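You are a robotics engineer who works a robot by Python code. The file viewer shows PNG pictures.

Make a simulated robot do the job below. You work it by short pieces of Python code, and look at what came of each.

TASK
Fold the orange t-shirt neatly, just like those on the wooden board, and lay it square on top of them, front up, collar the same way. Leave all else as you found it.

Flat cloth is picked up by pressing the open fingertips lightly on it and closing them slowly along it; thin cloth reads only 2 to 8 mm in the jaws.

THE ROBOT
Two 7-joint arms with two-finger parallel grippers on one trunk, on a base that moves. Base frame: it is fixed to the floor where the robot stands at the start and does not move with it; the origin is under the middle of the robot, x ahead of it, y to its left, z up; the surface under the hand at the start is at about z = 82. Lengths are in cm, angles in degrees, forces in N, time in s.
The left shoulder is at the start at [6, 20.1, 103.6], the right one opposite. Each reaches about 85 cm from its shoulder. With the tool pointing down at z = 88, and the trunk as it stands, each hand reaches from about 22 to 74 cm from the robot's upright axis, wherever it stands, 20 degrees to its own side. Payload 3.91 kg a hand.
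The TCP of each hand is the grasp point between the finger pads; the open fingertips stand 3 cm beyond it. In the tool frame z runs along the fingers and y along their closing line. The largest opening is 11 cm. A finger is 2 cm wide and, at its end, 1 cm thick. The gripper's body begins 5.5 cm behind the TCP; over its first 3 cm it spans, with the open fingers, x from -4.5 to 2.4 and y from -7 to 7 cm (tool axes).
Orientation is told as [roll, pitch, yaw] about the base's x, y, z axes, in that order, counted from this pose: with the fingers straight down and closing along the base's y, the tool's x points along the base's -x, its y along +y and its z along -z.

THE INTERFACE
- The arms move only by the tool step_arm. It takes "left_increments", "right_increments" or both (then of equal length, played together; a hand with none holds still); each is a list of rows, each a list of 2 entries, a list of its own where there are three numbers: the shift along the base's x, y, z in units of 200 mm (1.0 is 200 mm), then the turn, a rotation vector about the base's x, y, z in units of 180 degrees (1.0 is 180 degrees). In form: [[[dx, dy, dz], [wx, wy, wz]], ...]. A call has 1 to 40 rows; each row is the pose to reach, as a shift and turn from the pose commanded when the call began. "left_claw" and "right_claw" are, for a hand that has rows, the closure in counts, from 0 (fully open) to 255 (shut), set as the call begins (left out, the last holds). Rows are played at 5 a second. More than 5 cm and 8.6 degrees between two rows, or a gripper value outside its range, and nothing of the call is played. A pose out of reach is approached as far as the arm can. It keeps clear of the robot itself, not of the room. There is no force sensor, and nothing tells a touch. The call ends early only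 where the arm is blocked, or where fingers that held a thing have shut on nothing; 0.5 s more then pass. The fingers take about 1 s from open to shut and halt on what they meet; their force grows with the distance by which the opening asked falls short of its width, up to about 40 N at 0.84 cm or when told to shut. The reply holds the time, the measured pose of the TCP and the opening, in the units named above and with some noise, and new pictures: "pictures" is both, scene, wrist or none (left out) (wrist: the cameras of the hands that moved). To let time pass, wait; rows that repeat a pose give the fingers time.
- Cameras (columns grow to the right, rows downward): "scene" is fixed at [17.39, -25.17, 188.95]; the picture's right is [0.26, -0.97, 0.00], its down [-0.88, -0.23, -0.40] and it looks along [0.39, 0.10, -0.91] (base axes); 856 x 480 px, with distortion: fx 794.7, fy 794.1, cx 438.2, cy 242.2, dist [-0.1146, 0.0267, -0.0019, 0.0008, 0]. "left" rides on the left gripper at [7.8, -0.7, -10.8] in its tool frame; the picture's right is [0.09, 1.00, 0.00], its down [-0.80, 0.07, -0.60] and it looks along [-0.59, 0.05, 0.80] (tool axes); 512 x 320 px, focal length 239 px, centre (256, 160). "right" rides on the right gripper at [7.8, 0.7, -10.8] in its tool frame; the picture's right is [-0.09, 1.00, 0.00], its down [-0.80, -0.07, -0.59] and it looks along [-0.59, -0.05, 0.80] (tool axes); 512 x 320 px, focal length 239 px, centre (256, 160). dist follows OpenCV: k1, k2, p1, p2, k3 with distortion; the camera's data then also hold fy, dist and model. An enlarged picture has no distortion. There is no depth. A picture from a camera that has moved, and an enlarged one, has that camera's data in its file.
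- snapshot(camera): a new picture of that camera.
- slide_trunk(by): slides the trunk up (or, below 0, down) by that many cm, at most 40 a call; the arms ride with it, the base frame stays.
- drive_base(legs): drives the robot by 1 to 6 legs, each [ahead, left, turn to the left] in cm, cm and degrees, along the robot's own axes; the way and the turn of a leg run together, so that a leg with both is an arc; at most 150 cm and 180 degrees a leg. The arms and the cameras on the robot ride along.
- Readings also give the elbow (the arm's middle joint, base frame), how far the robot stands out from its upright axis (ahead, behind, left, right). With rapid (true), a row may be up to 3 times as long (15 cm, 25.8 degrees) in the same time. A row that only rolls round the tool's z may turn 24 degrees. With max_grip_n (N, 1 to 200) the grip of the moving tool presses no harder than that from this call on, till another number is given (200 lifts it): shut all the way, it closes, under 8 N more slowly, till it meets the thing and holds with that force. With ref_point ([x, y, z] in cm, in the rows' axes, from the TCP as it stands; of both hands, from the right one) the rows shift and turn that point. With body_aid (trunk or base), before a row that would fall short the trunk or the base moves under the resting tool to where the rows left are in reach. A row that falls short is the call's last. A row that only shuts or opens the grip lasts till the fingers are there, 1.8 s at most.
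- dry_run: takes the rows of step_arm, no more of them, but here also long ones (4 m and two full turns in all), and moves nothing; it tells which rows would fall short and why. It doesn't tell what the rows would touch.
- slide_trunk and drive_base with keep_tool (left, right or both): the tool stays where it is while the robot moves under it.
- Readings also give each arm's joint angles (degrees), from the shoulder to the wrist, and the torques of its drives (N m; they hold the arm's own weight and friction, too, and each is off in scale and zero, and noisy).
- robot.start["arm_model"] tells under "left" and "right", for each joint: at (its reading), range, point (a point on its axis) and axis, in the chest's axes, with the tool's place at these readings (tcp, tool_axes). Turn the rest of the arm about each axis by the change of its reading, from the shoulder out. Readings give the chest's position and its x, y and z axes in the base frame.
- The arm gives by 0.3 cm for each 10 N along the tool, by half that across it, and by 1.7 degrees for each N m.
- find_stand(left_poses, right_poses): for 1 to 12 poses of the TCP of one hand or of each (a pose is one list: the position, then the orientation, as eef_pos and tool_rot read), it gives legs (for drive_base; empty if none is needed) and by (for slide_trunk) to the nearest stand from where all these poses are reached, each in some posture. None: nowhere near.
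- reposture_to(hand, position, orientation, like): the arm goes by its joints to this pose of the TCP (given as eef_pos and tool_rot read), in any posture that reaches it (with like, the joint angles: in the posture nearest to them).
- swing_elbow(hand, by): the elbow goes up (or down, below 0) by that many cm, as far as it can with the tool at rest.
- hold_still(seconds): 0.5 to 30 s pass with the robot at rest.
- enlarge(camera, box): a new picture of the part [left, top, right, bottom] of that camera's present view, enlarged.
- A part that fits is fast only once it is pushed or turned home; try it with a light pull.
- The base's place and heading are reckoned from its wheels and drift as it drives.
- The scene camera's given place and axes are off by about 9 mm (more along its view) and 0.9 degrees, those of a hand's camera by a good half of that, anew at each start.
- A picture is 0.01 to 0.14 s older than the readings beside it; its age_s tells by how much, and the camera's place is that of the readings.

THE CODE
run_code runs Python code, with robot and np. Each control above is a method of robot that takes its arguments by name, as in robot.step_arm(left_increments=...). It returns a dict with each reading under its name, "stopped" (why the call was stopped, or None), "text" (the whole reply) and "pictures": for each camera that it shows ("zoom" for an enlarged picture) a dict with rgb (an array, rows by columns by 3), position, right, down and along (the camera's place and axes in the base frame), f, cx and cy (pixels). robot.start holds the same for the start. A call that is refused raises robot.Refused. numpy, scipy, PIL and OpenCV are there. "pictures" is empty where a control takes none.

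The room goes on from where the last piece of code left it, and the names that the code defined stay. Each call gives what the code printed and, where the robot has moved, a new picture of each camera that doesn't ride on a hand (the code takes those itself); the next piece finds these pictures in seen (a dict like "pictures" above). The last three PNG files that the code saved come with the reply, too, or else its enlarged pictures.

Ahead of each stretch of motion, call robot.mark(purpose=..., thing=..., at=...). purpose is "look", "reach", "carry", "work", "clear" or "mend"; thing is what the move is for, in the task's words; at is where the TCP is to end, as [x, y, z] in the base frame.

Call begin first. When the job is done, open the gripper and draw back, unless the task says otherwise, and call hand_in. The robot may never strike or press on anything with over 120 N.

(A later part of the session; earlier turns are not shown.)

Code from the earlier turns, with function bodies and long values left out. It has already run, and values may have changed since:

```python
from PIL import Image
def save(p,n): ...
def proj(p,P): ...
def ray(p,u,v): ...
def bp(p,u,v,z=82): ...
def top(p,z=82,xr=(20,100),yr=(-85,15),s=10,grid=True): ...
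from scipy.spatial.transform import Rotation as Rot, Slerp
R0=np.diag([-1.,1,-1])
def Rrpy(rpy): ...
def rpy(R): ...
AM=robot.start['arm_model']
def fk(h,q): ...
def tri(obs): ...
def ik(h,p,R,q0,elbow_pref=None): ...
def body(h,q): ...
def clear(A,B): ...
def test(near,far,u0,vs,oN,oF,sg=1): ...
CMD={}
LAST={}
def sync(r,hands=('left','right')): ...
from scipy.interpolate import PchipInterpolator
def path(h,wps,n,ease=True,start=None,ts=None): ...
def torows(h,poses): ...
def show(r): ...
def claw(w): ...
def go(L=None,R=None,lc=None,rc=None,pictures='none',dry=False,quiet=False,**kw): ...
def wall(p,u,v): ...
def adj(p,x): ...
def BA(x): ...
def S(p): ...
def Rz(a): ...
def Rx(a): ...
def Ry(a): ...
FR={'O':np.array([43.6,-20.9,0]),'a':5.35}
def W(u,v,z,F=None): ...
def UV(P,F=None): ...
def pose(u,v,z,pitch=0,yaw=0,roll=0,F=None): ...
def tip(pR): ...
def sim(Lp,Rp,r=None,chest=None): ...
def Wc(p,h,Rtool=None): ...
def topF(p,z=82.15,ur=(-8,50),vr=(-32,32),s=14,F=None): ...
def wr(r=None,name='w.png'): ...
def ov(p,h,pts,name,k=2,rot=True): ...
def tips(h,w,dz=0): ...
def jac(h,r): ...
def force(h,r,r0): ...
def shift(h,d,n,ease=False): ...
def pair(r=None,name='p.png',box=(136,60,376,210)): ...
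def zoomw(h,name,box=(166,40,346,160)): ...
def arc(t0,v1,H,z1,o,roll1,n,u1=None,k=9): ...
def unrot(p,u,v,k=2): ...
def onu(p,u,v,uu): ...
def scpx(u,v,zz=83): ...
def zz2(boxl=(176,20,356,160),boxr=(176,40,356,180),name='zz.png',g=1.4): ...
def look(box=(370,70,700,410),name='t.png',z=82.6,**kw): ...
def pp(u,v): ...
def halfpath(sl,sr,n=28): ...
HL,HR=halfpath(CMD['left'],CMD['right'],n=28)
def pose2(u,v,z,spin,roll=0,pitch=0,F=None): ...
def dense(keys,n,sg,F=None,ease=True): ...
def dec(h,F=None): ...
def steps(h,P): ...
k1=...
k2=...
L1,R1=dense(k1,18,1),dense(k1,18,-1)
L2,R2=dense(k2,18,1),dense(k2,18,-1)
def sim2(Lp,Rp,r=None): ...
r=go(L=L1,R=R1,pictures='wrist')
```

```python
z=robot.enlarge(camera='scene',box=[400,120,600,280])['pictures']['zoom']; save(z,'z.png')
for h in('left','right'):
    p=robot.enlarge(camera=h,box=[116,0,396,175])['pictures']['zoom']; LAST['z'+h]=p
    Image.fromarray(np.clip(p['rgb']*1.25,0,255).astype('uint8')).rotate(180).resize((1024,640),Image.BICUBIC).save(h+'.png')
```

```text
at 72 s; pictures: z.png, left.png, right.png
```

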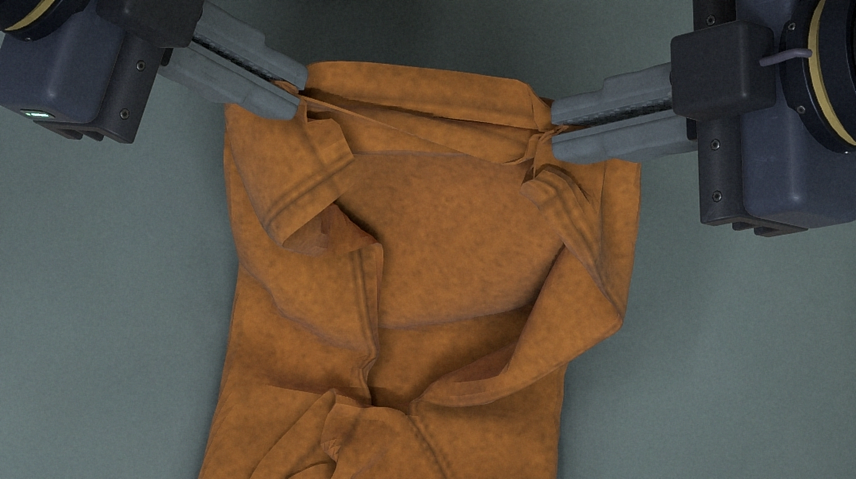

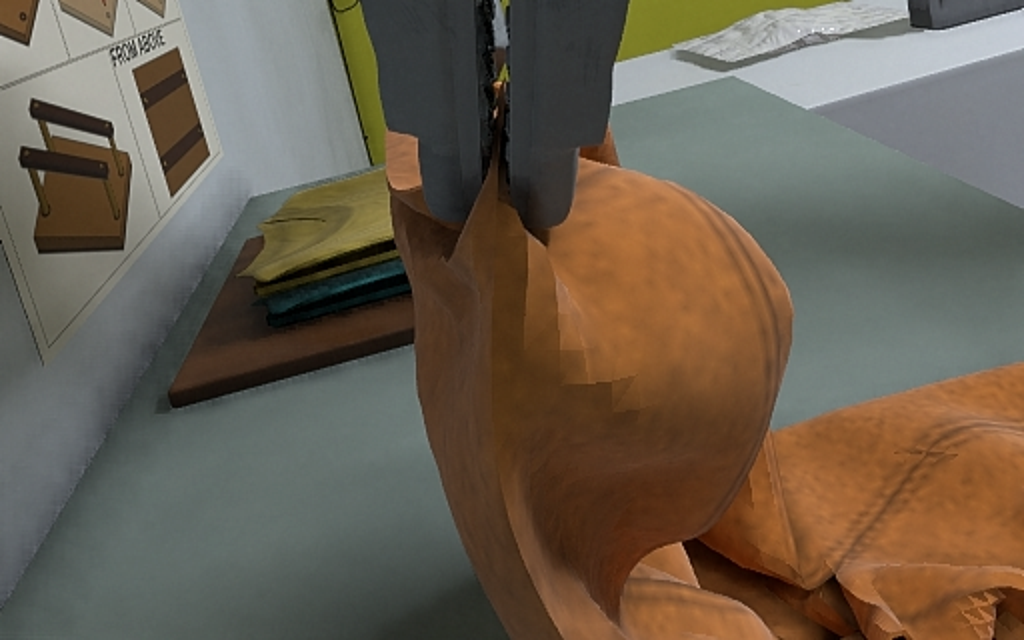

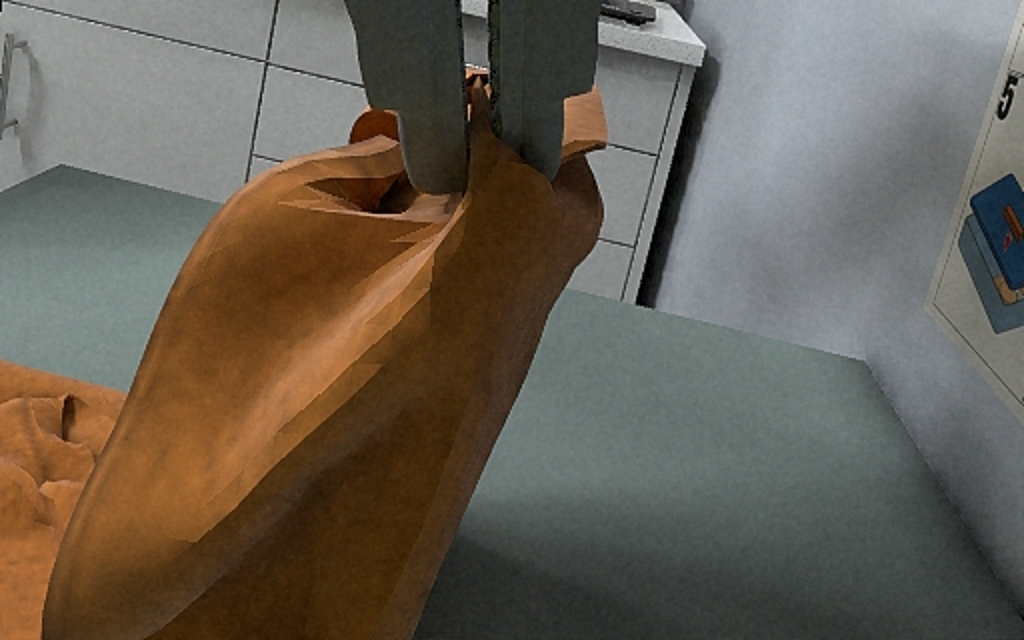

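```python
def pose3(u,v,z,phi,eps,sg,beta=20,F=None):
    F=F or FR; ph,ep,be=np.radians([phi,eps,beta])
    t=np.array([-np.cos(ph),0,np.sin(ph)]); n=np.array([np.sin(ph),0,np.cos(ph)]); a=np.cos(ep)*np.array([0,sg,0])+np.sin(ep)*n
    zt=np.sin(be)*t-np.cos(be)*a; xt=-np.cos(be)*t-np.sin(be)*a; R=Rz(F['a'])@np.c_[xt,np.cross(zt,xt),zt]
    return W(u,sg*v,z,F)-3*R[:,2],R
A={h:path(h,[pose3(18.5,6.4,100.6,52,15,sg)],12) for h,sg in(('left',1),('right',-1))}
B={h:path(h,[pose3(11,6.4,96,35,18,sg),pose3(5,6.4,89.8,15,25,sg),pose3(2.3,6.4,85.2,0,38,sg)],16,start=A[h][-1]) for h,sg in(('left',1),('right',-1))}
print(steps('left',A['left']+B['left']))
d=go(L=A['left']+B['left'],R=A['right']+B['right'],dry=True); sim2(A['left']+B['left'],A['right']+B['right'])
for p,R in (A['right']+B['right'])[2::3]: print(np.round(UV(p-20.5*R[:,2]),1),np.round(UV(p+R@[7.8,0,-10.8]),1),round(min((p+R@[x,y,zz])[2] for x in(-2.4,2.4) for y in(-7,7) for zz in(-5.5,-8.5)),1))
```

```text
(np.float64(2.0), np.float64(7.0))
DRY every row is in reach
2 10.0 [(np.float64(0.0), [40, 71, 87, 82, -43, 67, -78], 'top under shelf', 117.9), (np.float64(0.0), [42, 66, 82, 81, -36, 66, -84], 'top under shelf', 117.9)]
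5 10.4 [(np.float64(0.0), [44, 83, 93, 79, -36, 72, -93], 'top under shelf', 111.9), (np.float64(0.0), [46, 79, 89, 78, -29, 73, -98], 'top under shelf', 111.9)]
8 11.0 [(np.float64(0.0), [43, 95, 97, 74, -29, 81, -106], 'top under shelf', 107.8), (np.float64(0.0), [46, 90, 93, 73, -23, 83, -110], 'top under shelf', 107.8)]
11 11.4 [(np.float64(0.0), [42, 100, 100, 70, -25, 88, -113], 'top under shelf', 106.4), (np.float64(0.0), [44, 96, 95, 69, -19, 90, -116], 'top under shelf', 106.4)]
14 11.4 [(np.float64(0.0), [46, 102, 99, 79, -29, 87, -117], 'top under shelf', 105.5), (np.float64(0.0), [49, 97, 94, 78, -23, 88, -121], 'top under shelf', 105.5)]
17 11.4 [(np.float64(0.0), [52, 104, 97, 90, -36, 86, -124], 'top under shelf', 103.9), (np.float64(0.0), [55, 99, 93, 89, -30, 87, -129], 'top under shelf', 103.9)]
20 11.3 [(np.float64(0.0), [58, 104, 95, 100, -46, 85, -132], 'top under shelf', 101.6), (np.float64(0.0), [60, 99, 91, 99, -41, 85, -137], 'top under shelf', 101.6)]
23 11.0 [(np.float64(0.0), [60, 103, 92, 108, -55, 84, -135], 'top under shelf', 101.6), (np.float64(0.0), [63, 97, 89, 107, -50, 83, -140], 'top under shelf', 101.6)]
26 10.8 [(np.float64(0.0), [61, 100, 90, 113, -62, 82, -134], 'top under shelf', 102.7), (np.float64(0.0), [64, 95, 88, 113, -57, 80, -139], 'top under shelf', 102.7)]
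27 10.8 [(np.float64(0.0), [60, 100, 90, 114, -64, 82, -134], 'top under shelf', 103.0), (np.float64(0.0), [64, 94, 87, 114, -59, 80, -139], 'top under shelf', 103.0)]
[ 23.5 -25.2 113.7] [ 26.7 -21.3 102.3] 101.0
[ 24.9 -27.9 107.7] [ 27.4 -20.4  98.1] 98.0
[ 26.8 -28.5 101.4] [ 27.9 -18.2  94.5] 95.1
[ 28.  -27.7  97.8] [ 28.  -16.3  92.7] 93.2
[ 25.  -27.6  97.4] [ 25.6 -16.3  92.3] 91.5
[ 20.8 -27.3  96.9] [ 22.1 -16.2  91.6] 88.9
[ 16.3 -26.7  96.6] [ 18.6 -15.9  90.9] 85.9
[ 12.9 -25.5  97.4] [ 16.1 -15.3  91. ] 84.4
[ 10.7 -24.1  98.5] [ 14.6 -14.7  91.4] 84.1
at 72 s; pictures: scene
```

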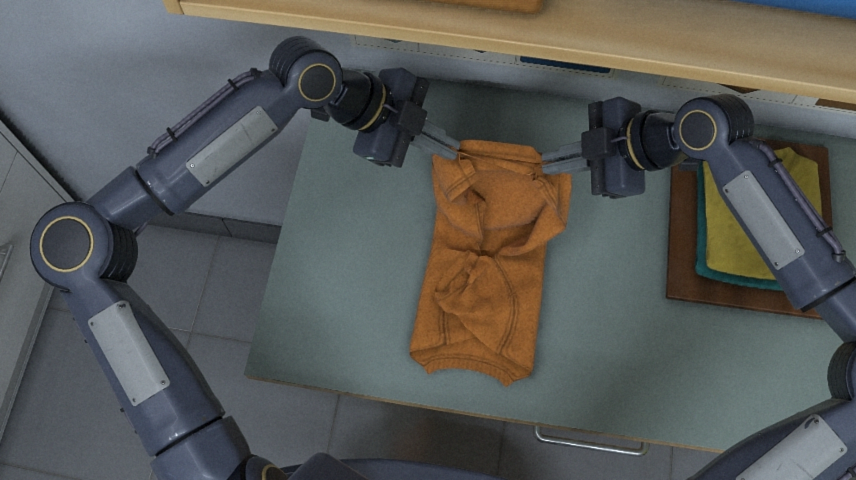

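```python
r=go(L=A['left'],R=A['right'],pictures='wrist'); pair(r)
z=robot.enlarge(camera='scene',box=[380,130,620,390])['pictures']['zoom']; save(z,'z.png')
```

```text
t 74.7 stopped None
  left [62.41, -10.29, 100.34] [101.3, -52.7, 152.2] open 0.28 err [0.   0.07 0.1 ] 
     q [41.9, 99.9, 99.2, 70.6, -24.2, 88.3, -113.0] tq [-6.32, -16.1, 5.75, 2.78, 1.23, -0.17, -0.15] elb [40.1, 18.7, 90.5]
  right [64.0, -28.55, 100.4] [-101.6, -52.7, -141.3] open 0.4 err [-0.11 -0.03  0.16] 
     q [44.3, 95.3, 93.8, 70.1, -17.7, 89.2, -116.7] tq [-5.97, -19.47, 5.12, 3.43, 0.75, -0.07, -0.04] elb [46.9, -61.2, 92.6]
at 75 s; pictures: scene, p.png, z.png
```

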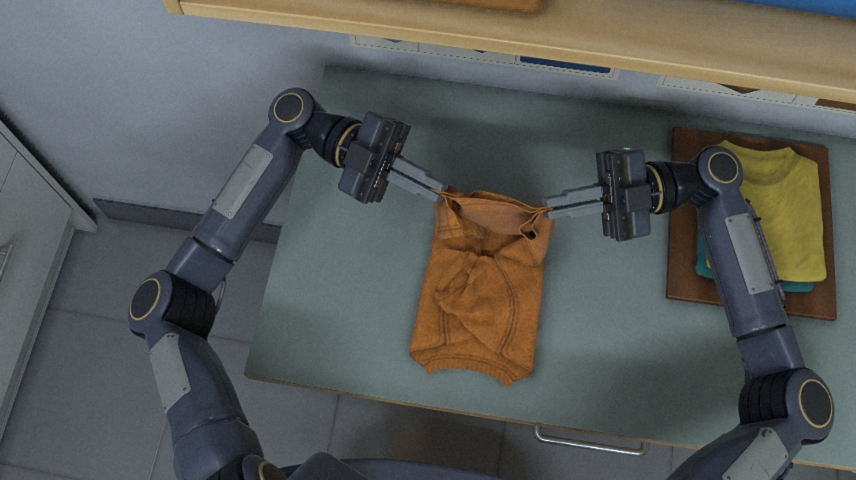

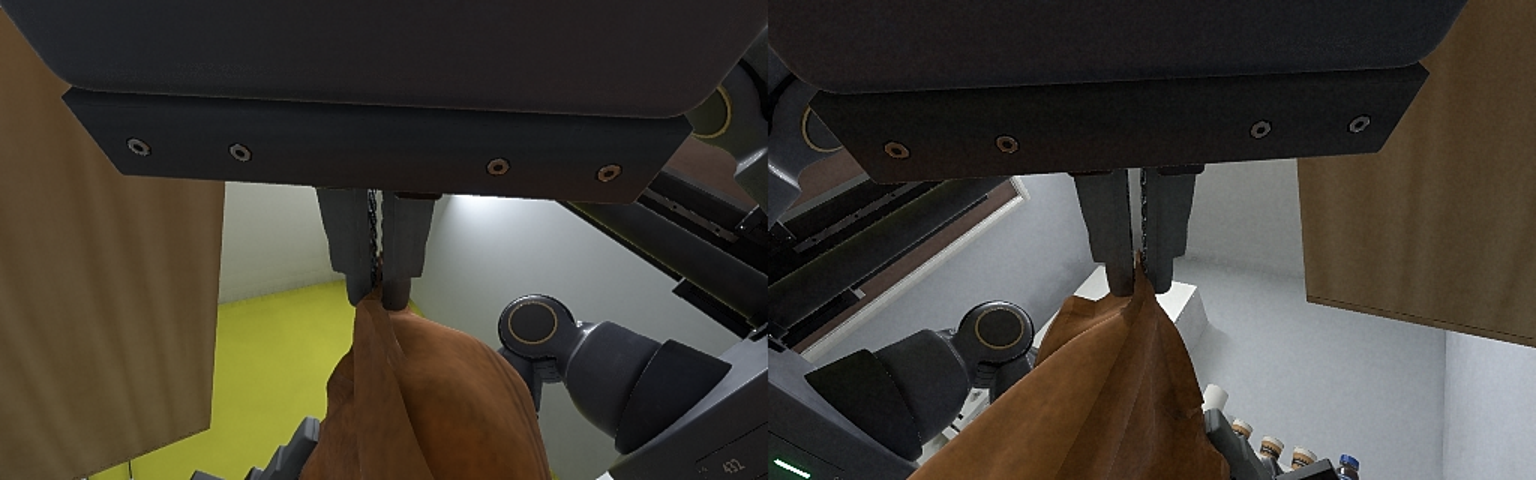

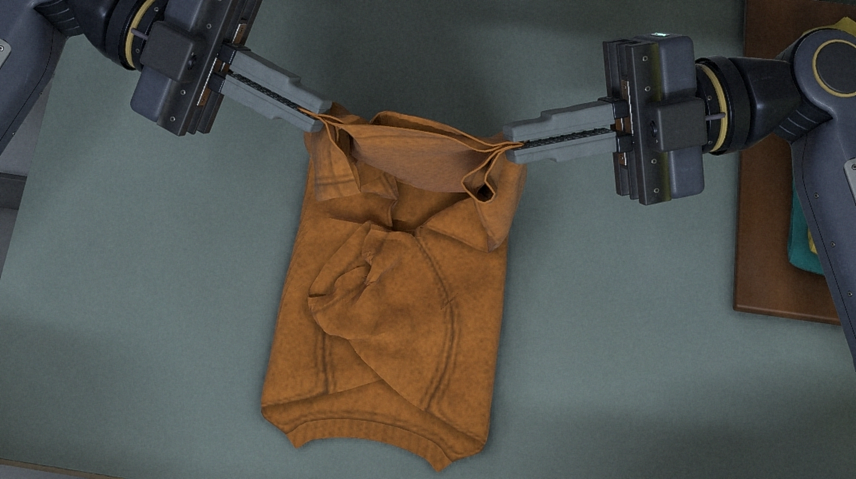

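```python
def sim3(Lp,Rp,r=None,every=3):
    r=r or LAST['r']; C=np.array(r['chest axes']).T; c=np.array(r['chest position'])
    q={h:np.array(r[h+'_joint angles']) for h in AM}
    for i,(pl,pr) in enumerate(zip(Lp,Rp)):
        B=[];o=[]
        for h,(p,R) in (('left',pl),('right',pr)):
            q[h],e,pts=ik(h,C.T@(p-c),C.T@R,q[h]); B.append(body(h,q[h])); w=pts@C.T+c
            o.append(f"{h[0]} e{e:.1f} q{np.round(q[h]).astype(int).tolist()} elb{np.round(UV(w[3])).astype(int).tolist()} wr{np.round(UV(w[5])).astype(int).tolist()} cam{np.round(UV(p+R@[7.8,0,-10.8])).astype(int).tolist()} low{min((p+R@[x,y,zz])[2] for x in(-2.4,2.4) for y in(-7,7) for zz in(-5.5,-8.5)):.1f}")
        if i%every==every-1 or i==len(Lp)-1: print(i,round(float(clear(*B)),1),' | '.join(o))
B={h:path(h,[pose3(14,6.5,98.3,32,16,sg,33),pose3(9,6.5,94,20,20,sg,36),pose3(4.8,6.5,89.5,10,27,sg,35),pose3(2.4,6.5,85.6,0,38,sg,33)],18) for h,sg in(('left',1),('right',-1))}
print(steps('left',B['left'])); d=go(L=B['left'],R=B['right'],dry=True); sim3(B['left'],B['right'],every=2)
```

```text
(np.float64(2.58), np.float64(4.7))
DRY every row is in reach
1 11.4 l e0.0 q[41, 101, 100, 69, -24, 91, -117] elb[1, 39, 90] wr[28, 27, 97] cam[28, 16, 93] low92.6 | r e0.0 q[43, 97, 95, 68, -18, 92, -120] elb[0, -39, 92] wr[28, -27, 97] cam[28, -16, 93] low92.6
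3 11.4 l e0.0 q[40, 103, 101, 69, -25, 94, -122] elb[1, 39, 89] wr[29, 27, 97] cam[28, 15, 93] low91.8 | r e0.0 q[42, 98, 95, 68, -18, 96, -125] elb[0, -38, 91] wr[29, -27, 97] cam[28, -15, 93] low91.7
5 11.3 l e0.0 q[40, 104, 101, 70, -26, 98, -127] elb[1, 38, 89] wr[28, 26, 96] cam[27, 14, 93] low90.6 | r e0.0 q[43, 100, 96, 69, -21, 99, -131] elb[0, -38, 91] wr[28, -26, 96] cam[27, -14, 93] low90.6
7 11.1 l e0.0 q[42, 105, 100, 75, -30, 100, -133] elb[0, 39, 88] wr[27, 25, 96] cam[26, 13, 92] low89.0 | r e0.0 q[45, 100, 95, 74, -25, 101, -137] elb[-1, -39, 90] wr[26, -25, 96] cam[26, -13, 92] low89.1
9 11.0 l e0.0 q[46, 106, 97, 83, -37, 100, -138] elb[-2, 40, 87] wr[23, 24, 95] cam[23, 13, 91] low86.6 | r e0.0 q[49, 101, 93, 83, -32, 100, -142] elb[-3, -40, 89] wr[23, -24, 95] cam[23, -13, 91] low86.6
11 10.9 l e0.0 q[50, 106, 95, 92, -44, 98, -139] elb[-4, 42, 86] wr[20, 24, 96] cam[20, 13, 90] low84.9 | r e0.0 q[53, 101, 91, 91, -39, 98, -144] elb[-4, -42, 89] wr[20, -24, 96] cam[20, -13, 90] low84.9
13 10.8 l e0.0 q[52, 105, 93, 97, -50, 96, -139] elb[-5, 43, 87] wr[18, 23, 96] cam[18, 12, 90] low84.0 | r e0.0 q[55, 99, 89, 97, -45, 95, -144] elb[-5, -43, 89] wr[18, -23, 96] cam[18, -12, 90] low84.0
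15 10.7 l e0.0 q[53, 104, 92, 102, -54, 94, -138] elb[-5, 43, 87] wr[16, 23, 97] cam[17, 12, 90] low83.7 | r e0.0 q[56, 98, 88, 101, -50, 93, -143] elb[-6, -43, 90] wr[16, -22, 97] cam[17, -12, 90] low83.7
17 10.6 l e0.0 q[53, 102, 91, 104, -57, 93, -137] elb[-5, 44, 88] wr[15, 22, 98] cam[16, 12, 90] low83.7 | r e0.0 q[56, 97, 87, 104, -53, 92, -142] elb[-6, -44, 90] wr[15, -22, 98] cam[16, -12, 90] low83.7
at 75 s; pictures: scene
```

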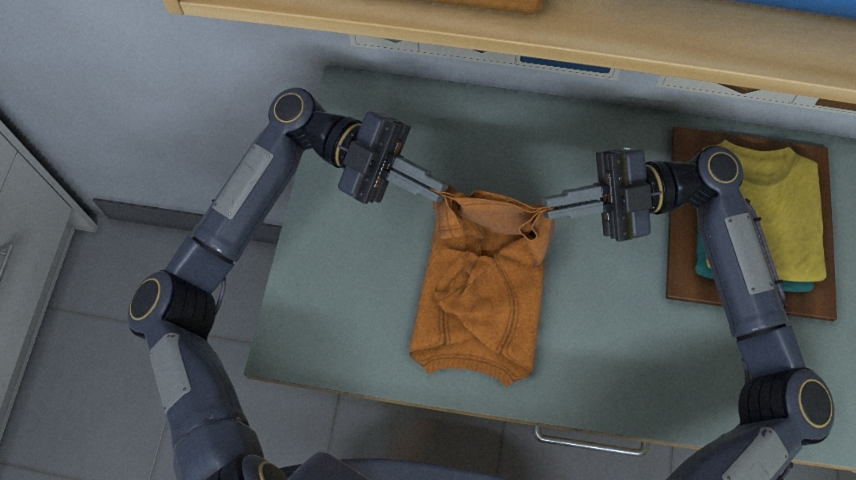

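```python
r=robot.swing_elbow(hand='right',by=8); LAST['r']=r; show(r)
d=go(L=B['left'],R=B['right'],dry=True); sim3(B['left'],B['right'],every=4)
```

```text
t 76.2 stopped None
  left [62.41, -10.3, 100.31] [101.2, -52.7, 152.3] open 0.28 err [0.   0.06 0.07] 
     q [41.9, 99.8, 99.2, 70.6, -24.2, 88.3, -112.9] tq [-6.32, -16.77, 6.03, 3.23, 1.25, -0.35, -0.07] elb [40.1, 18.8, 90.5]
  right [64.0, -28.49, 100.41] [-101.4, -52.8, -141.6] open 0.4 err [-0.11  0.03  0.17] 
     q [42.9, 82.2, 73.8, 70.2, 1.9, 87.1, -130.7] tq [-6.21, -19.47, 5.88, 1.62, 0.78, 0.24, -0.04] elb [47.5, -63.1, 100.0]
DRY every row is in reach
3 11.4 l e0.0 q[40, 103, 101, 69, -25, 94, -121] elb[1, 39, 89] wr[29, 27, 97] cam[28, 15, 93] low91.8 | r e0.0 q[41, 86, 75, 68, 0, 93, -139] elb[1, -41, 98] wr[29, -27, 97] cam[28, -15, 93] low91.7
7 11.1 l e0.0 q[42, 105, 100, 75, -30, 100, -133] elb[0, 39, 88] wr[27, 25, 96] cam[26, 13, 92] low89.0 | r e0.0 q[43, 87, 76, 74, -9, 97, -151] elb[0, -41, 97] wr[26, -25, 96] cam[26, -13, 92] low89.1
11 10.9 l e0.0 q[50, 106, 95, 92, -44, 98, -139] elb[-4, 42, 86] wr[20, 24, 96] cam[20, 13, 90] low84.9 | r e0.0 q[50, 84, 73, 91, -24, 88, -159] elb[-3, -45, 98] wr[20, -24, 96] cam[20, -13, 90] low84.9
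15 10.7 l e0.0 q[53, 103, 92, 102, -54, 94, -138] elb[-5, 43, 87] wr[16, 23, 97] cam[17, 12, 90] low83.7 | r e0.0 q[53, 79, 71, 101, -33, 79, -158] elb[-4, -46, 100] wr[16, -22, 97] cam[17, -12, 90] low83.7
17 10.6 l e0.0 q[53, 102, 91, 104, -57, 93, -137] elb[-5, 44, 88] wr[15, 22, 98] cam[16, 12, 90] low83.7 | r e0.0 q[52, 78, 70, 104, -36, 77, -157] elb[-4, -46, 101] wr[15, -22, 98] cam[16, -12, 90] low83.7
at 76 s; pictures: scene
```

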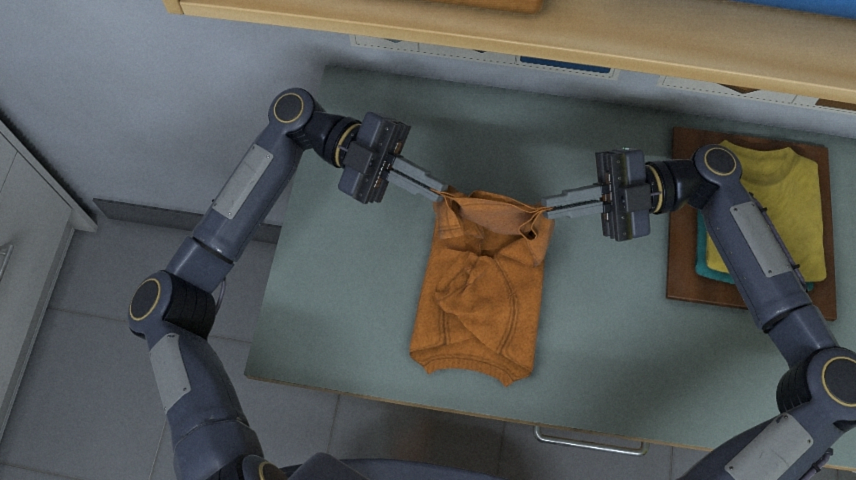

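```python
r=go(L=B['left'][:12],R=B['right'][:12],pictures='wrist'); pair(r)
z=robot.enlarge(camera='scene',box=[370,190,610,410])['pictures']['zoom']; save(z,'z.png'); print(UV(tip(CMD['left'])))
```

```text
t 79.2 stopped None
  left [49.88, -11.9, 90.77] [74.4, -23.9, 150.9] open 0.28 err [0.02 0.05 0.08] 
     q [50.5, 99.6, 88.3, 92.0, -38.7, 93.4, -144.0] tq [-5.19, -13.24, 5.88, 2.53, 1.18, -0.1, -0.07] elb [36.2, 21.8, 89.5]
  right [51.38, -29.36, 90.81] [-74.4, -23.8, -140.2] open 0.4 err [-0.1  -0.07  0.12] 
     q [50.7, 83.5, 72.7, 91.9, -23.4, 87.6, -159.2] tq [-5.45, -16.13, 5.42, 1.84, 0.8, 0.46, -0.01] elb [44.5, -66.1, 98.3]
[ 5.15902685  6.5031148  89.9615206 ]
at 79 s; pictures: scene, p.png, z.png
```

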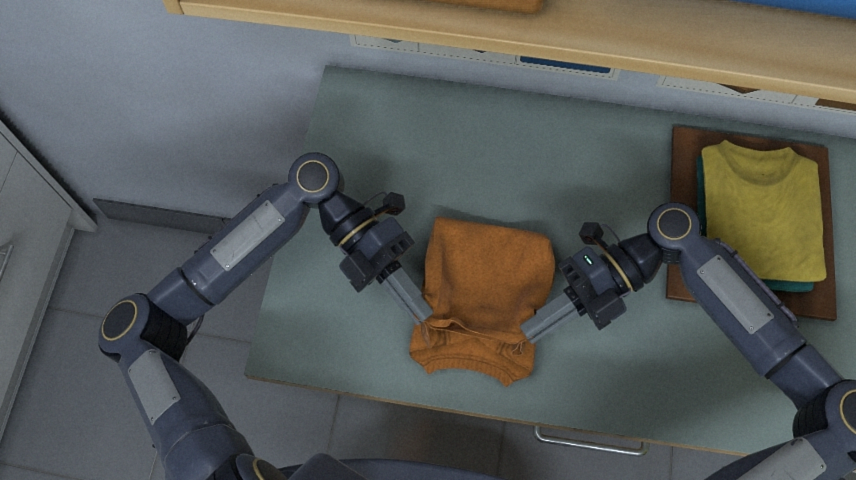

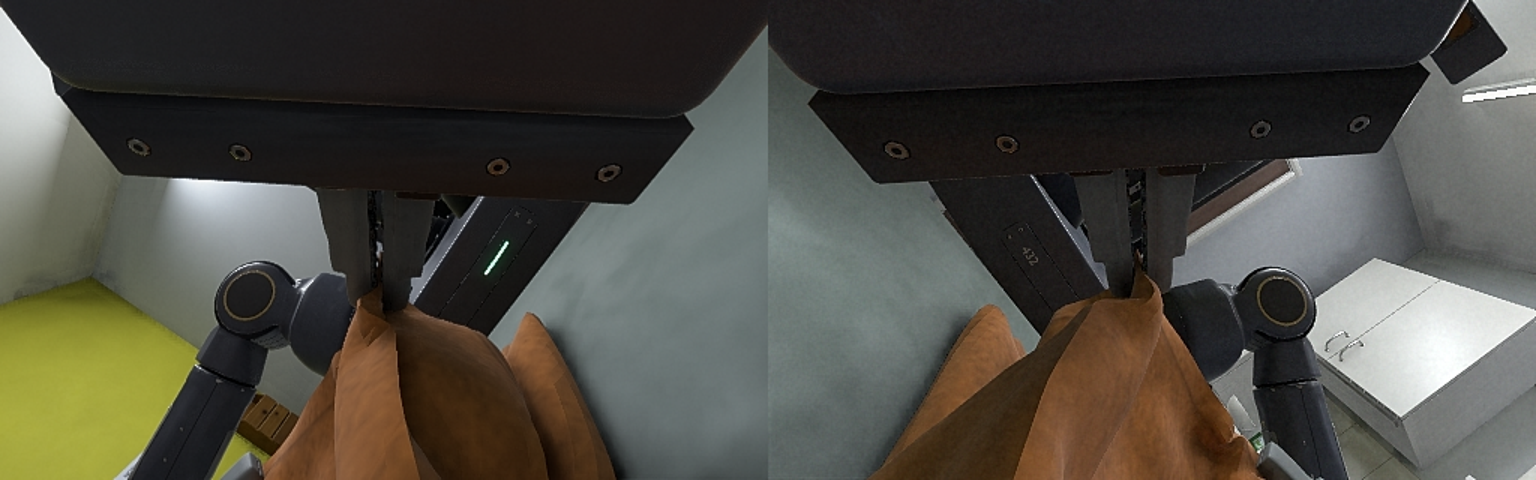

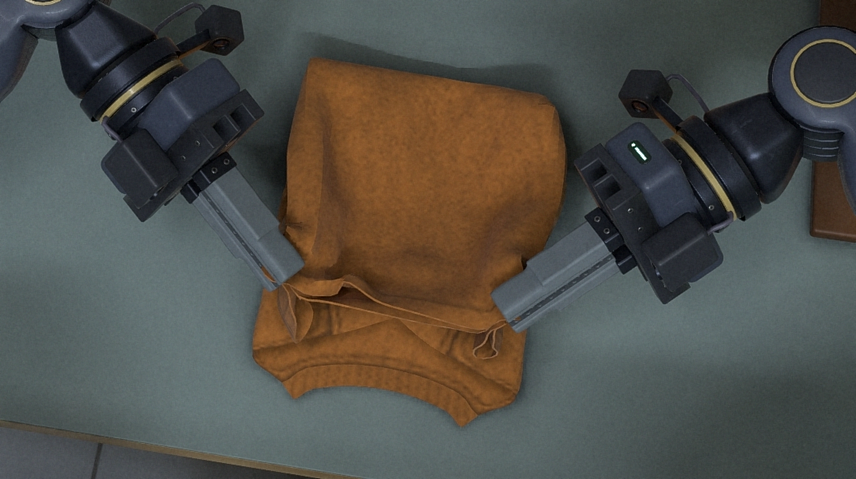

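```python
Z=S(z)
for n,uv,zs in [('flapL',(297,338),(84.5,87)),('flapR',(487,356),(84.5,87)),('clampL',(281,287),(90,)),('clampR',(506,325),(90,)),('foldL',(312,60),(84,)),('foldR',(550,99),(84,)),('bulgeR',(566,160),(84,86)),('bulgeL',(287,160),(85,)),('hemmid',(400,316),(89,)),('collarL',(295,399),(82.3,)),('collarR',(465,428),(82.3,))]:
    print(n,[np.round(UV(bp(Z,*uv,q)),1).tolist() for q in zs])
for h in('left','right'):
    p=robot.enlarge(camera=h,box=[116,0,396,175])['pictures']['zoom']; LAST['z'+h]=p
    Image.fromarray(np.clip(p['rgb']*1.5,0,255).astype('uint8')).rotate(180).resize((1024,640),Image.BICUBIC).save(h+'.png')
```

```text
flapL [[3.5, 5.5, 84.5], [2.8, 5.4, 87.0]]
flapR [[4.3, -6.4, 84.5], [3.6, -6.3, 87.0]]
clampL [[4.9, 6.7, 90.0]]
clampR [[4.8, -7.0, 90.0]]
foldL [[23.0, 7.9, 84.0]]
foldR [[22.7, -8.3, 84.0]]
bulgeR [[18.5, -9.8, 84.0], [17.7, -9.7, 86.0]]
bulgeL [[15.1, 8.2, 85.0]]
hemmid [[4.6, -0.7, 89.0]]
collarL [[0.2, 5.1, 82.3]]
collarR [[0.1, -5.7, 82.3]]
at 79 s; pictures: left.png, right.png
```

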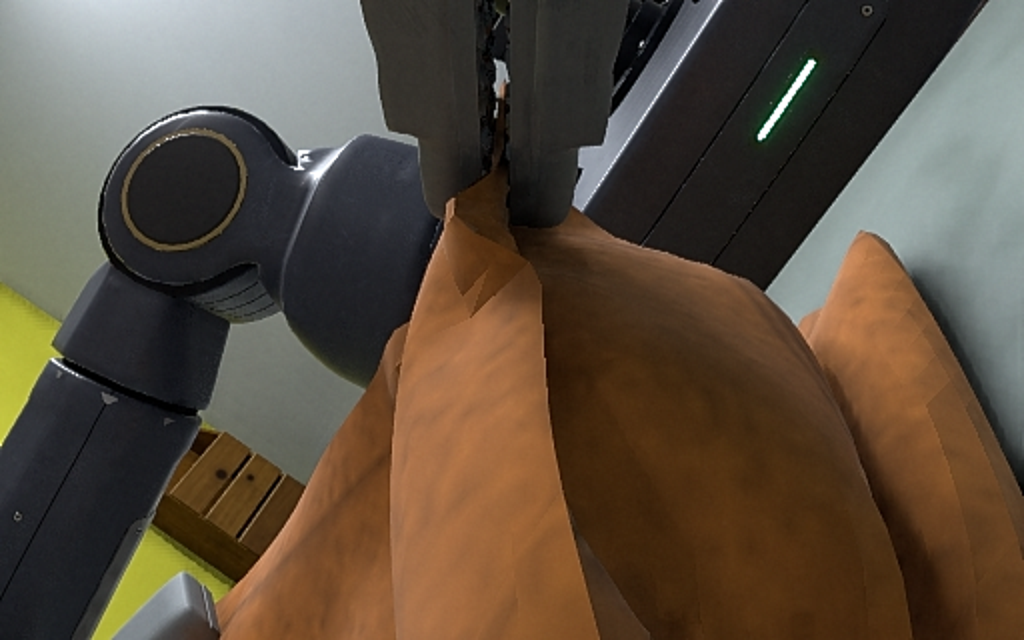

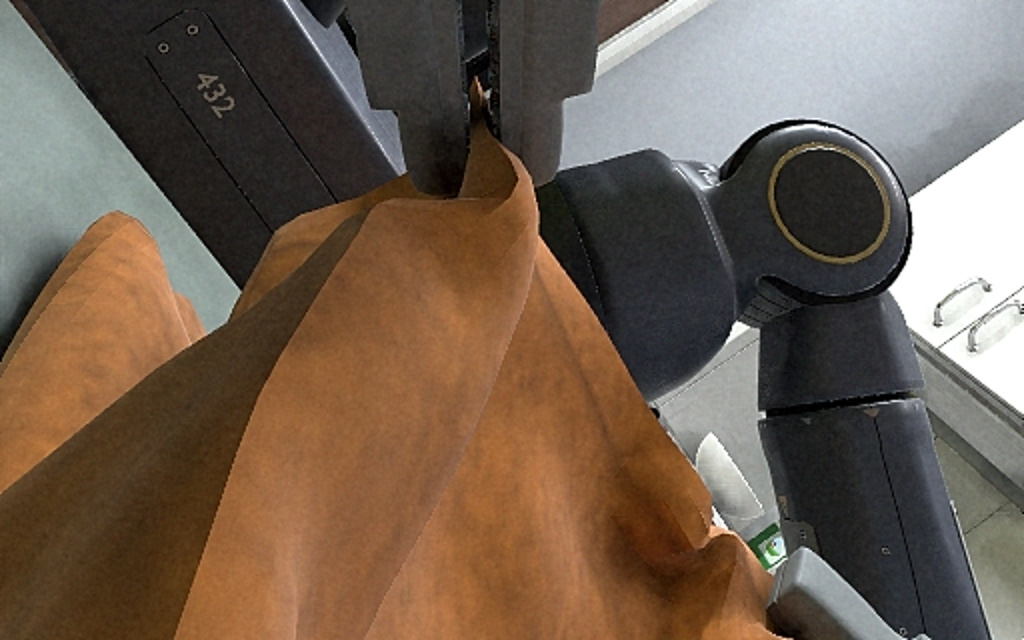

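```python
print(dec('left'),dec('right'))
t0,e0=dec('left'); sp=-e0[2] if e0[2]<0 else 360-e0[2]
k=[(0,t0[0],t0[1],t0[2],sp,-e0[0],-e0[1]),(1,11,6.4,96.5,165,55,-20),(2,17,6.1,100.2,130,46,-2),(3,21,6.0,101,90,40,10),(4,24,6.1,100.6,50,28,22),(4.8,26,6.2,99.6,22,21,31)]
print(k[0])
L1,R1=dense(k,30,1),dense(k,30,-1); print(steps('left',L1),steps('right',R1))
d=go(L=L1,R=R1,dry=True); sim3(L1,R1,every=4)
```

```text
(array([ 5.16,  6.5 , 89.96]), array([ -71.8,   39.4, -167.1])) (array([ 5.16, -6.51, 89.96]), array([ 71.8,  39.4, 167.1]))
(0, np.float64(5.16), np.float64(6.5), np.float64(89.96), np.float64(167.1), np.float64(71.8), np.float64(-39.4))
(np.float64(1.38), np.float64(9.9)) (np.float64(1.38), np.float64(9.9))
DRY every row is in reach
3 11.0 l e0.0 q[49, 92, 91, 94, -40, 88, -135] elb[-2, 45, 94] wr[20, 25, 102] cam[21, 14, 95] low89.6 | r e0.0 q[50, 75, 75, 93, -23, 82, -151] elb[-3, -45, 103] wr[20, -25, 102] cam[21, -14, 95] low89.6
7 10.9 l e0.0 q[47, 81, 94, 95, -44, 82, -124] elb[-2, 46, 100] wr[19, 24, 110] cam[23, 16, 101] low95.2 | r e0.0 q[48, 64, 77, 94, -24, 74, -141] elb[-4, -45, 110] wr[19, -24, 110] cam[23, -16, 101] low95.2
11 10.2 l e0.0 q[44, 68, 90, 94, -45, 71, -94] elb[-2, 46, 108] wr[18, 23, 116] cam[23, 19, 105] low100.6 | r e0.0 q[44, 50, 72, 94, -22, 64, -113] elb[-6, -43, 118] wr[18, -23, 116] cam[23, -19, 105] low100.6
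15 9.7 l e0.0 q[41, 56, 82, 94, -45, 61, -61] elb[-3, 45, 115] wr[17, 22, 118] cam[20, 21, 106] low103.8 | r e0.0 q[38, 40, 62, 94, -18, 53, -82] elb[-7, -40, 123] wr[17, -22, 118] cam[20, -21, 106] low103.8
19 9.3 l e0.0 q[35, 46, 71, 95, -45, 51, -26] elb[-5, 42, 121] wr[16, 19, 119] cam[17, 20, 107] low105.9 | r e0.0 q[27, 32, 48, 96, -17, 44, -49] elb[-8, -36, 128] wr[16, -19, 119] cam[17, -20, 107] low105.9
23 6.5 l e0.0 q[24, 38, 57, 97, -50, 44, 7] elb[-6, 39, 126] wr[15, 16, 120] cam[14, 16, 107] low105.7 | r e0.0 q[12, 28, 32, 98, -23, 36, -15] elb[-9, -32, 131] wr[15, -16, 120] cam[14, -16, 107] low105.7
27 3.8 l e0.0 q[16, 35, 47, 99, -56, 39, 32] elb[-6, 36, 128] wr[14, 14, 119] cam[13, 13, 107] low104.5 | r e0.0 q[1, 26, 20, 100, -29, 29, 10] elb[-9, -30, 132] wr[14, -14, 119] cam[13, -13, 107] low104.5
29 3.2 l e0.0 q[13, 34, 43, 100, -60, 37, 41] elb[-6, 35, 128] wr[14, 13, 118] cam[13, 12, 106] low103.9 | r e0.0 q[-3, 26, 15, 101, -32, 27, 19] elb[-10, -29, 132] wr[14, -13, 118] cam[13, -12, 106] low103.9
at 79 s; pictures: scene
```

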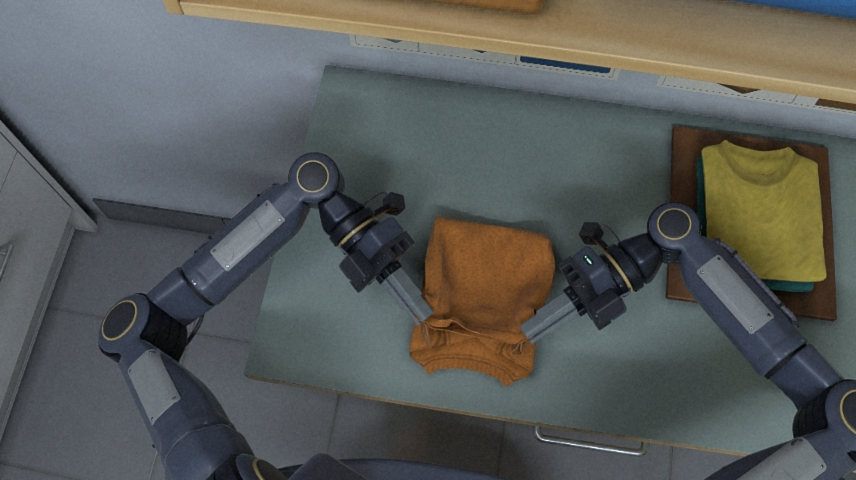

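```python
k=[k[0],(1,11,6.4,96.5,160,64,-22),(2,17,6.2,100.2,128,60,-4),(3,21,6.1,101,90,53,9),(4,24,6.1,100.6,52,37,21),(5,26.5,6.2,99.4,22,21,31)]
L1,R1=dense(k,34,1),dense(k,34,-1); print(steps('left',L1),steps('right',R1))
d=go(L=L1,R=R1,dry=True); assert 'every row' in d['text']
robot.mark(purpose='mend',thing='orange t-shirt: shut the side flaps of the hem half',at=R1[-1][0].tolist())
r=go(L=L1,R=R1,pictures='wrist'); pair(r)
z=robot.enlarge(camera='scene',box=[380,110,620,390])['pictures']['zoom']; save(z,'z.png')
```

```text
(np.float64(1.23), np.float64(7.8)) (np.float64(1.23), np.float64(7.8))
DRY every row is in reach
t 86.6 stopped None
  left [67.81, -11.81, 101.9] [-10.8, -35.2, -7.3] open 0.28 err [-0.01  0.05  0.1 ] 
     q [6.7, 31.4, 33.2, 98.9, -50.9, 32.8, 35.2] tq [-3.66, -13.53, 3.84, -5.87, -0.18, -0.43, -0.1] elb [33.5, 11.0, 130.0]
  right [69.02, -26.01, 101.92] [10.5, -35.7, 18.3] open 0.4 err [-0.13  0.03  0.12] 
     q [-9.2, 26.0, 7.6, 100.3, -24.9, 25.2, 13.1] tq [-4.08, -13.84, 2.14, -6.12, -0.15, -0.69, -0.03] elb [36.3, -49.3, 132.9]
at 87 s; pictures: scene, p.png, z.png
```

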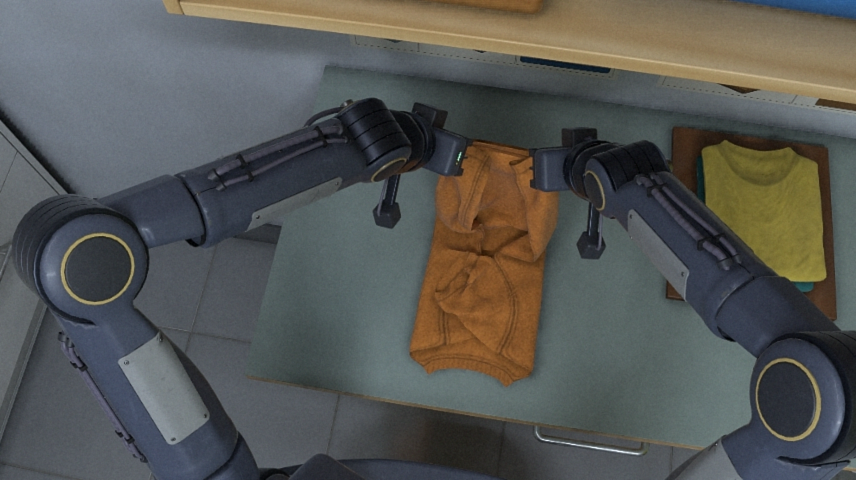

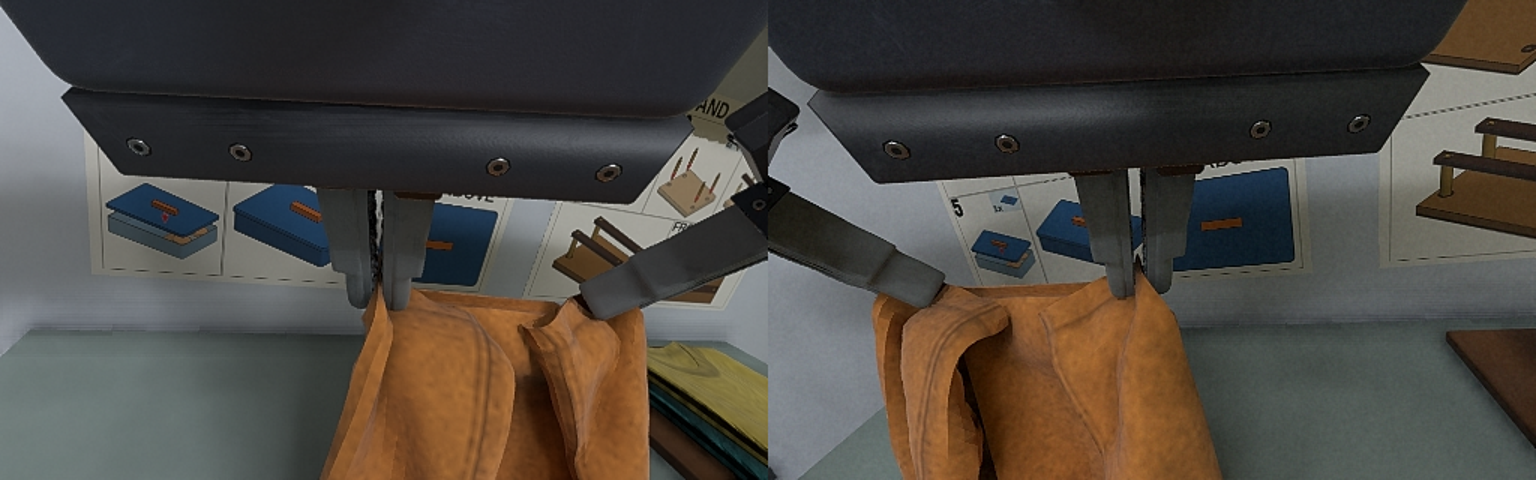

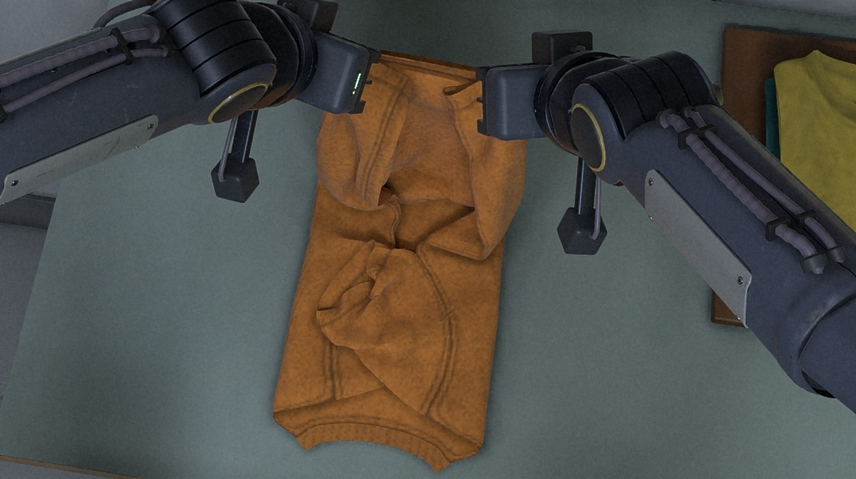

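```python
k=[(0,26.5,6.2,99.4,22,21,31),(1,34.5,6.2,93.5,22,21,31),(2,40.5,6.2,87.5,22,21,31),(2.6,43.0,6.2,84.3,22,21,31)]
L1,R1=dense(k,14,1),dense(k,14,-1)
robot.mark(purpose='mend',thing='orange t-shirt: lay the strip straight so the flaps shut',at=R1[-1][0].tolist())
r=go(L=L1,R=R1,pictures='wrist'); pair(r); look()
```

```text
t 90.0 stopped None
  left [84.22, -10.28, 86.75] [-10.8, -35.2, -7.3] open 0.28 err [-0.03  0.04  0.05] 
     q [7.3, 67.1, 31.3, 61.9, -56.1, 32.5, 19.1] tq [-6.83, -20.76, 4.31, -4.71, -0.2, -0.7, -0.03] elb [47.1, 8.7, 114.5]
  right [85.49, -24.51, 86.82] [10.5, -35.6, 18.3] open 0.4 err [-0.08 -0.01  0.12] 
     q [0.1, 62.3, 11.0, 63.4, -24.6, 24.9, -0.1] tq [-6.81, -23.49, 2.54, -5.29, -0.11, -0.84, 0.07] elb [51.2, -45.1, 118.3]
at 90 s; pictures: scene, p.png, t.png
```

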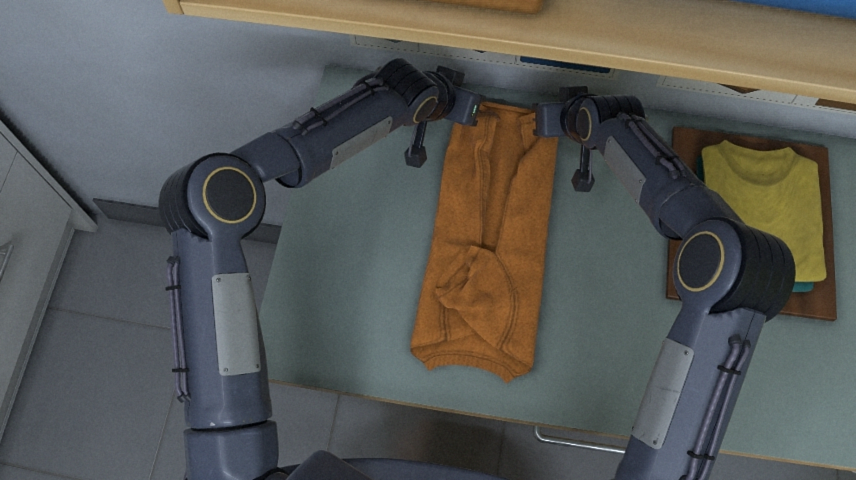

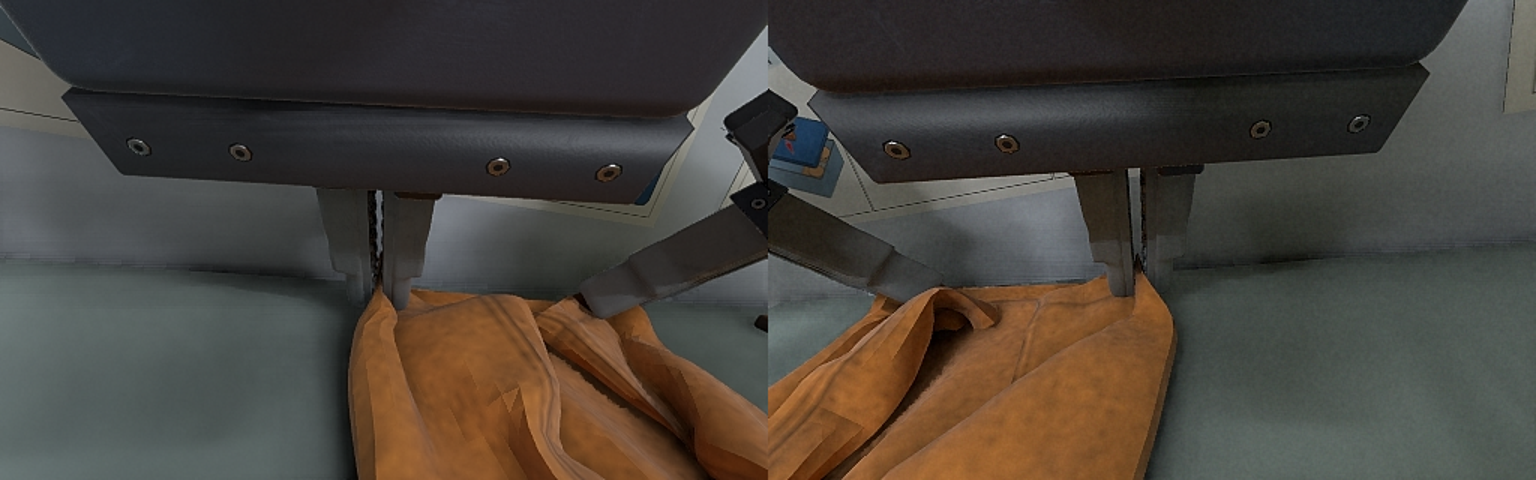

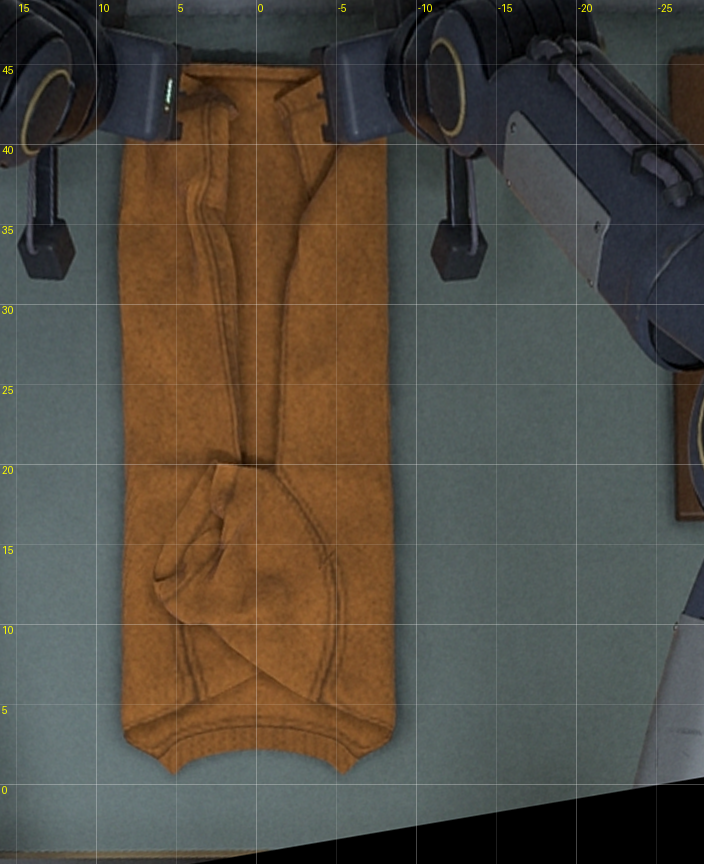

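```python
ks=[]
for s in np.linspace(0,1,9):
    th=np.pi*s; f=0.4*(0.5-0.5*np.cos(th))+0.6*s
    ks.append((s,43+(8.1-43)*f,6.2+0.3*s,84.3+(85.6-84.3)*s+8.5*np.sin(th),22+2*s,21+1*s,31+2*s))
L1,R1=dense(ks,24,1),dense(ks,24,-1); print(steps('left',L1))
d=go(L=L1,R=R1,dry=True); sim3(L1,R1,every=12); assert 'every row' in d['text']
robot.mark(purpose='work',thing='orange t-shirt: fold the hem up to the collar',at=R1[-1][0].tolist())
r=go(L=L1,R=R1,pictures='wrist'); pair(r); look(ur=(-8,32),vr=(-20,20),s=20,z=83.5)
```

```text
(np.float64(2.3), np.float64(0.1))
DRY every row is in reach
11 3.6 l e0.0 q[2, 34, 23, 106, -64, 20, 48] elb[-5, 32, 130] wr[13, 14, 112] cam[12, 12, 100] low97.7 | r e0.0 q[-11, 31, 1, 107, -26, 12, 13] elb[-8, -26, 132] wr[13, -14, 112] cam[12, -12, 100] low97.7
23 4.0 l e0.0 q[9, 36, 32, 142, -139, 37, 127] elb[-5, 34, 128] wr[-5, 14, 104] cam[-5, 12, 92] low89.8 | r e0.0 q[-43, 33, -32, 144, -17, -27, 14] elb[-11, -17, 134] wr[-5, -14, 104] cam[-5, -12, 92] low89.8
t 95.2 stopped None
  left [49.35, -13.26, 88.0] [-10.4, -37.8, -8.2] open 0.28 err [-0.03  0.01  0.07] 
     q [4.9, 34.7, 27.4, 142.5, -141.2, 34.7, 130.7] tq [-2.52, -10.1, 2.31, -1.93, -0.1, 0.75, -0.03] elb [35.2, 10.4, 129.2]
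  right [50.69, -28.06, 88.1] [10.1, -37.7, 19.1] open 0.4 err [-0.08  0.03  0.17] 
     q [-45.9, 34.0, -35.3, 143.8, -20.6, -26.8, 18.9] tq [-3.22, -7.96, 0.42, -1.04, 0.17, -0.32, 0.02] elb [33.7, -38.09, 134.6]
at 96 s; pictures: scene, p.png, t.png
```

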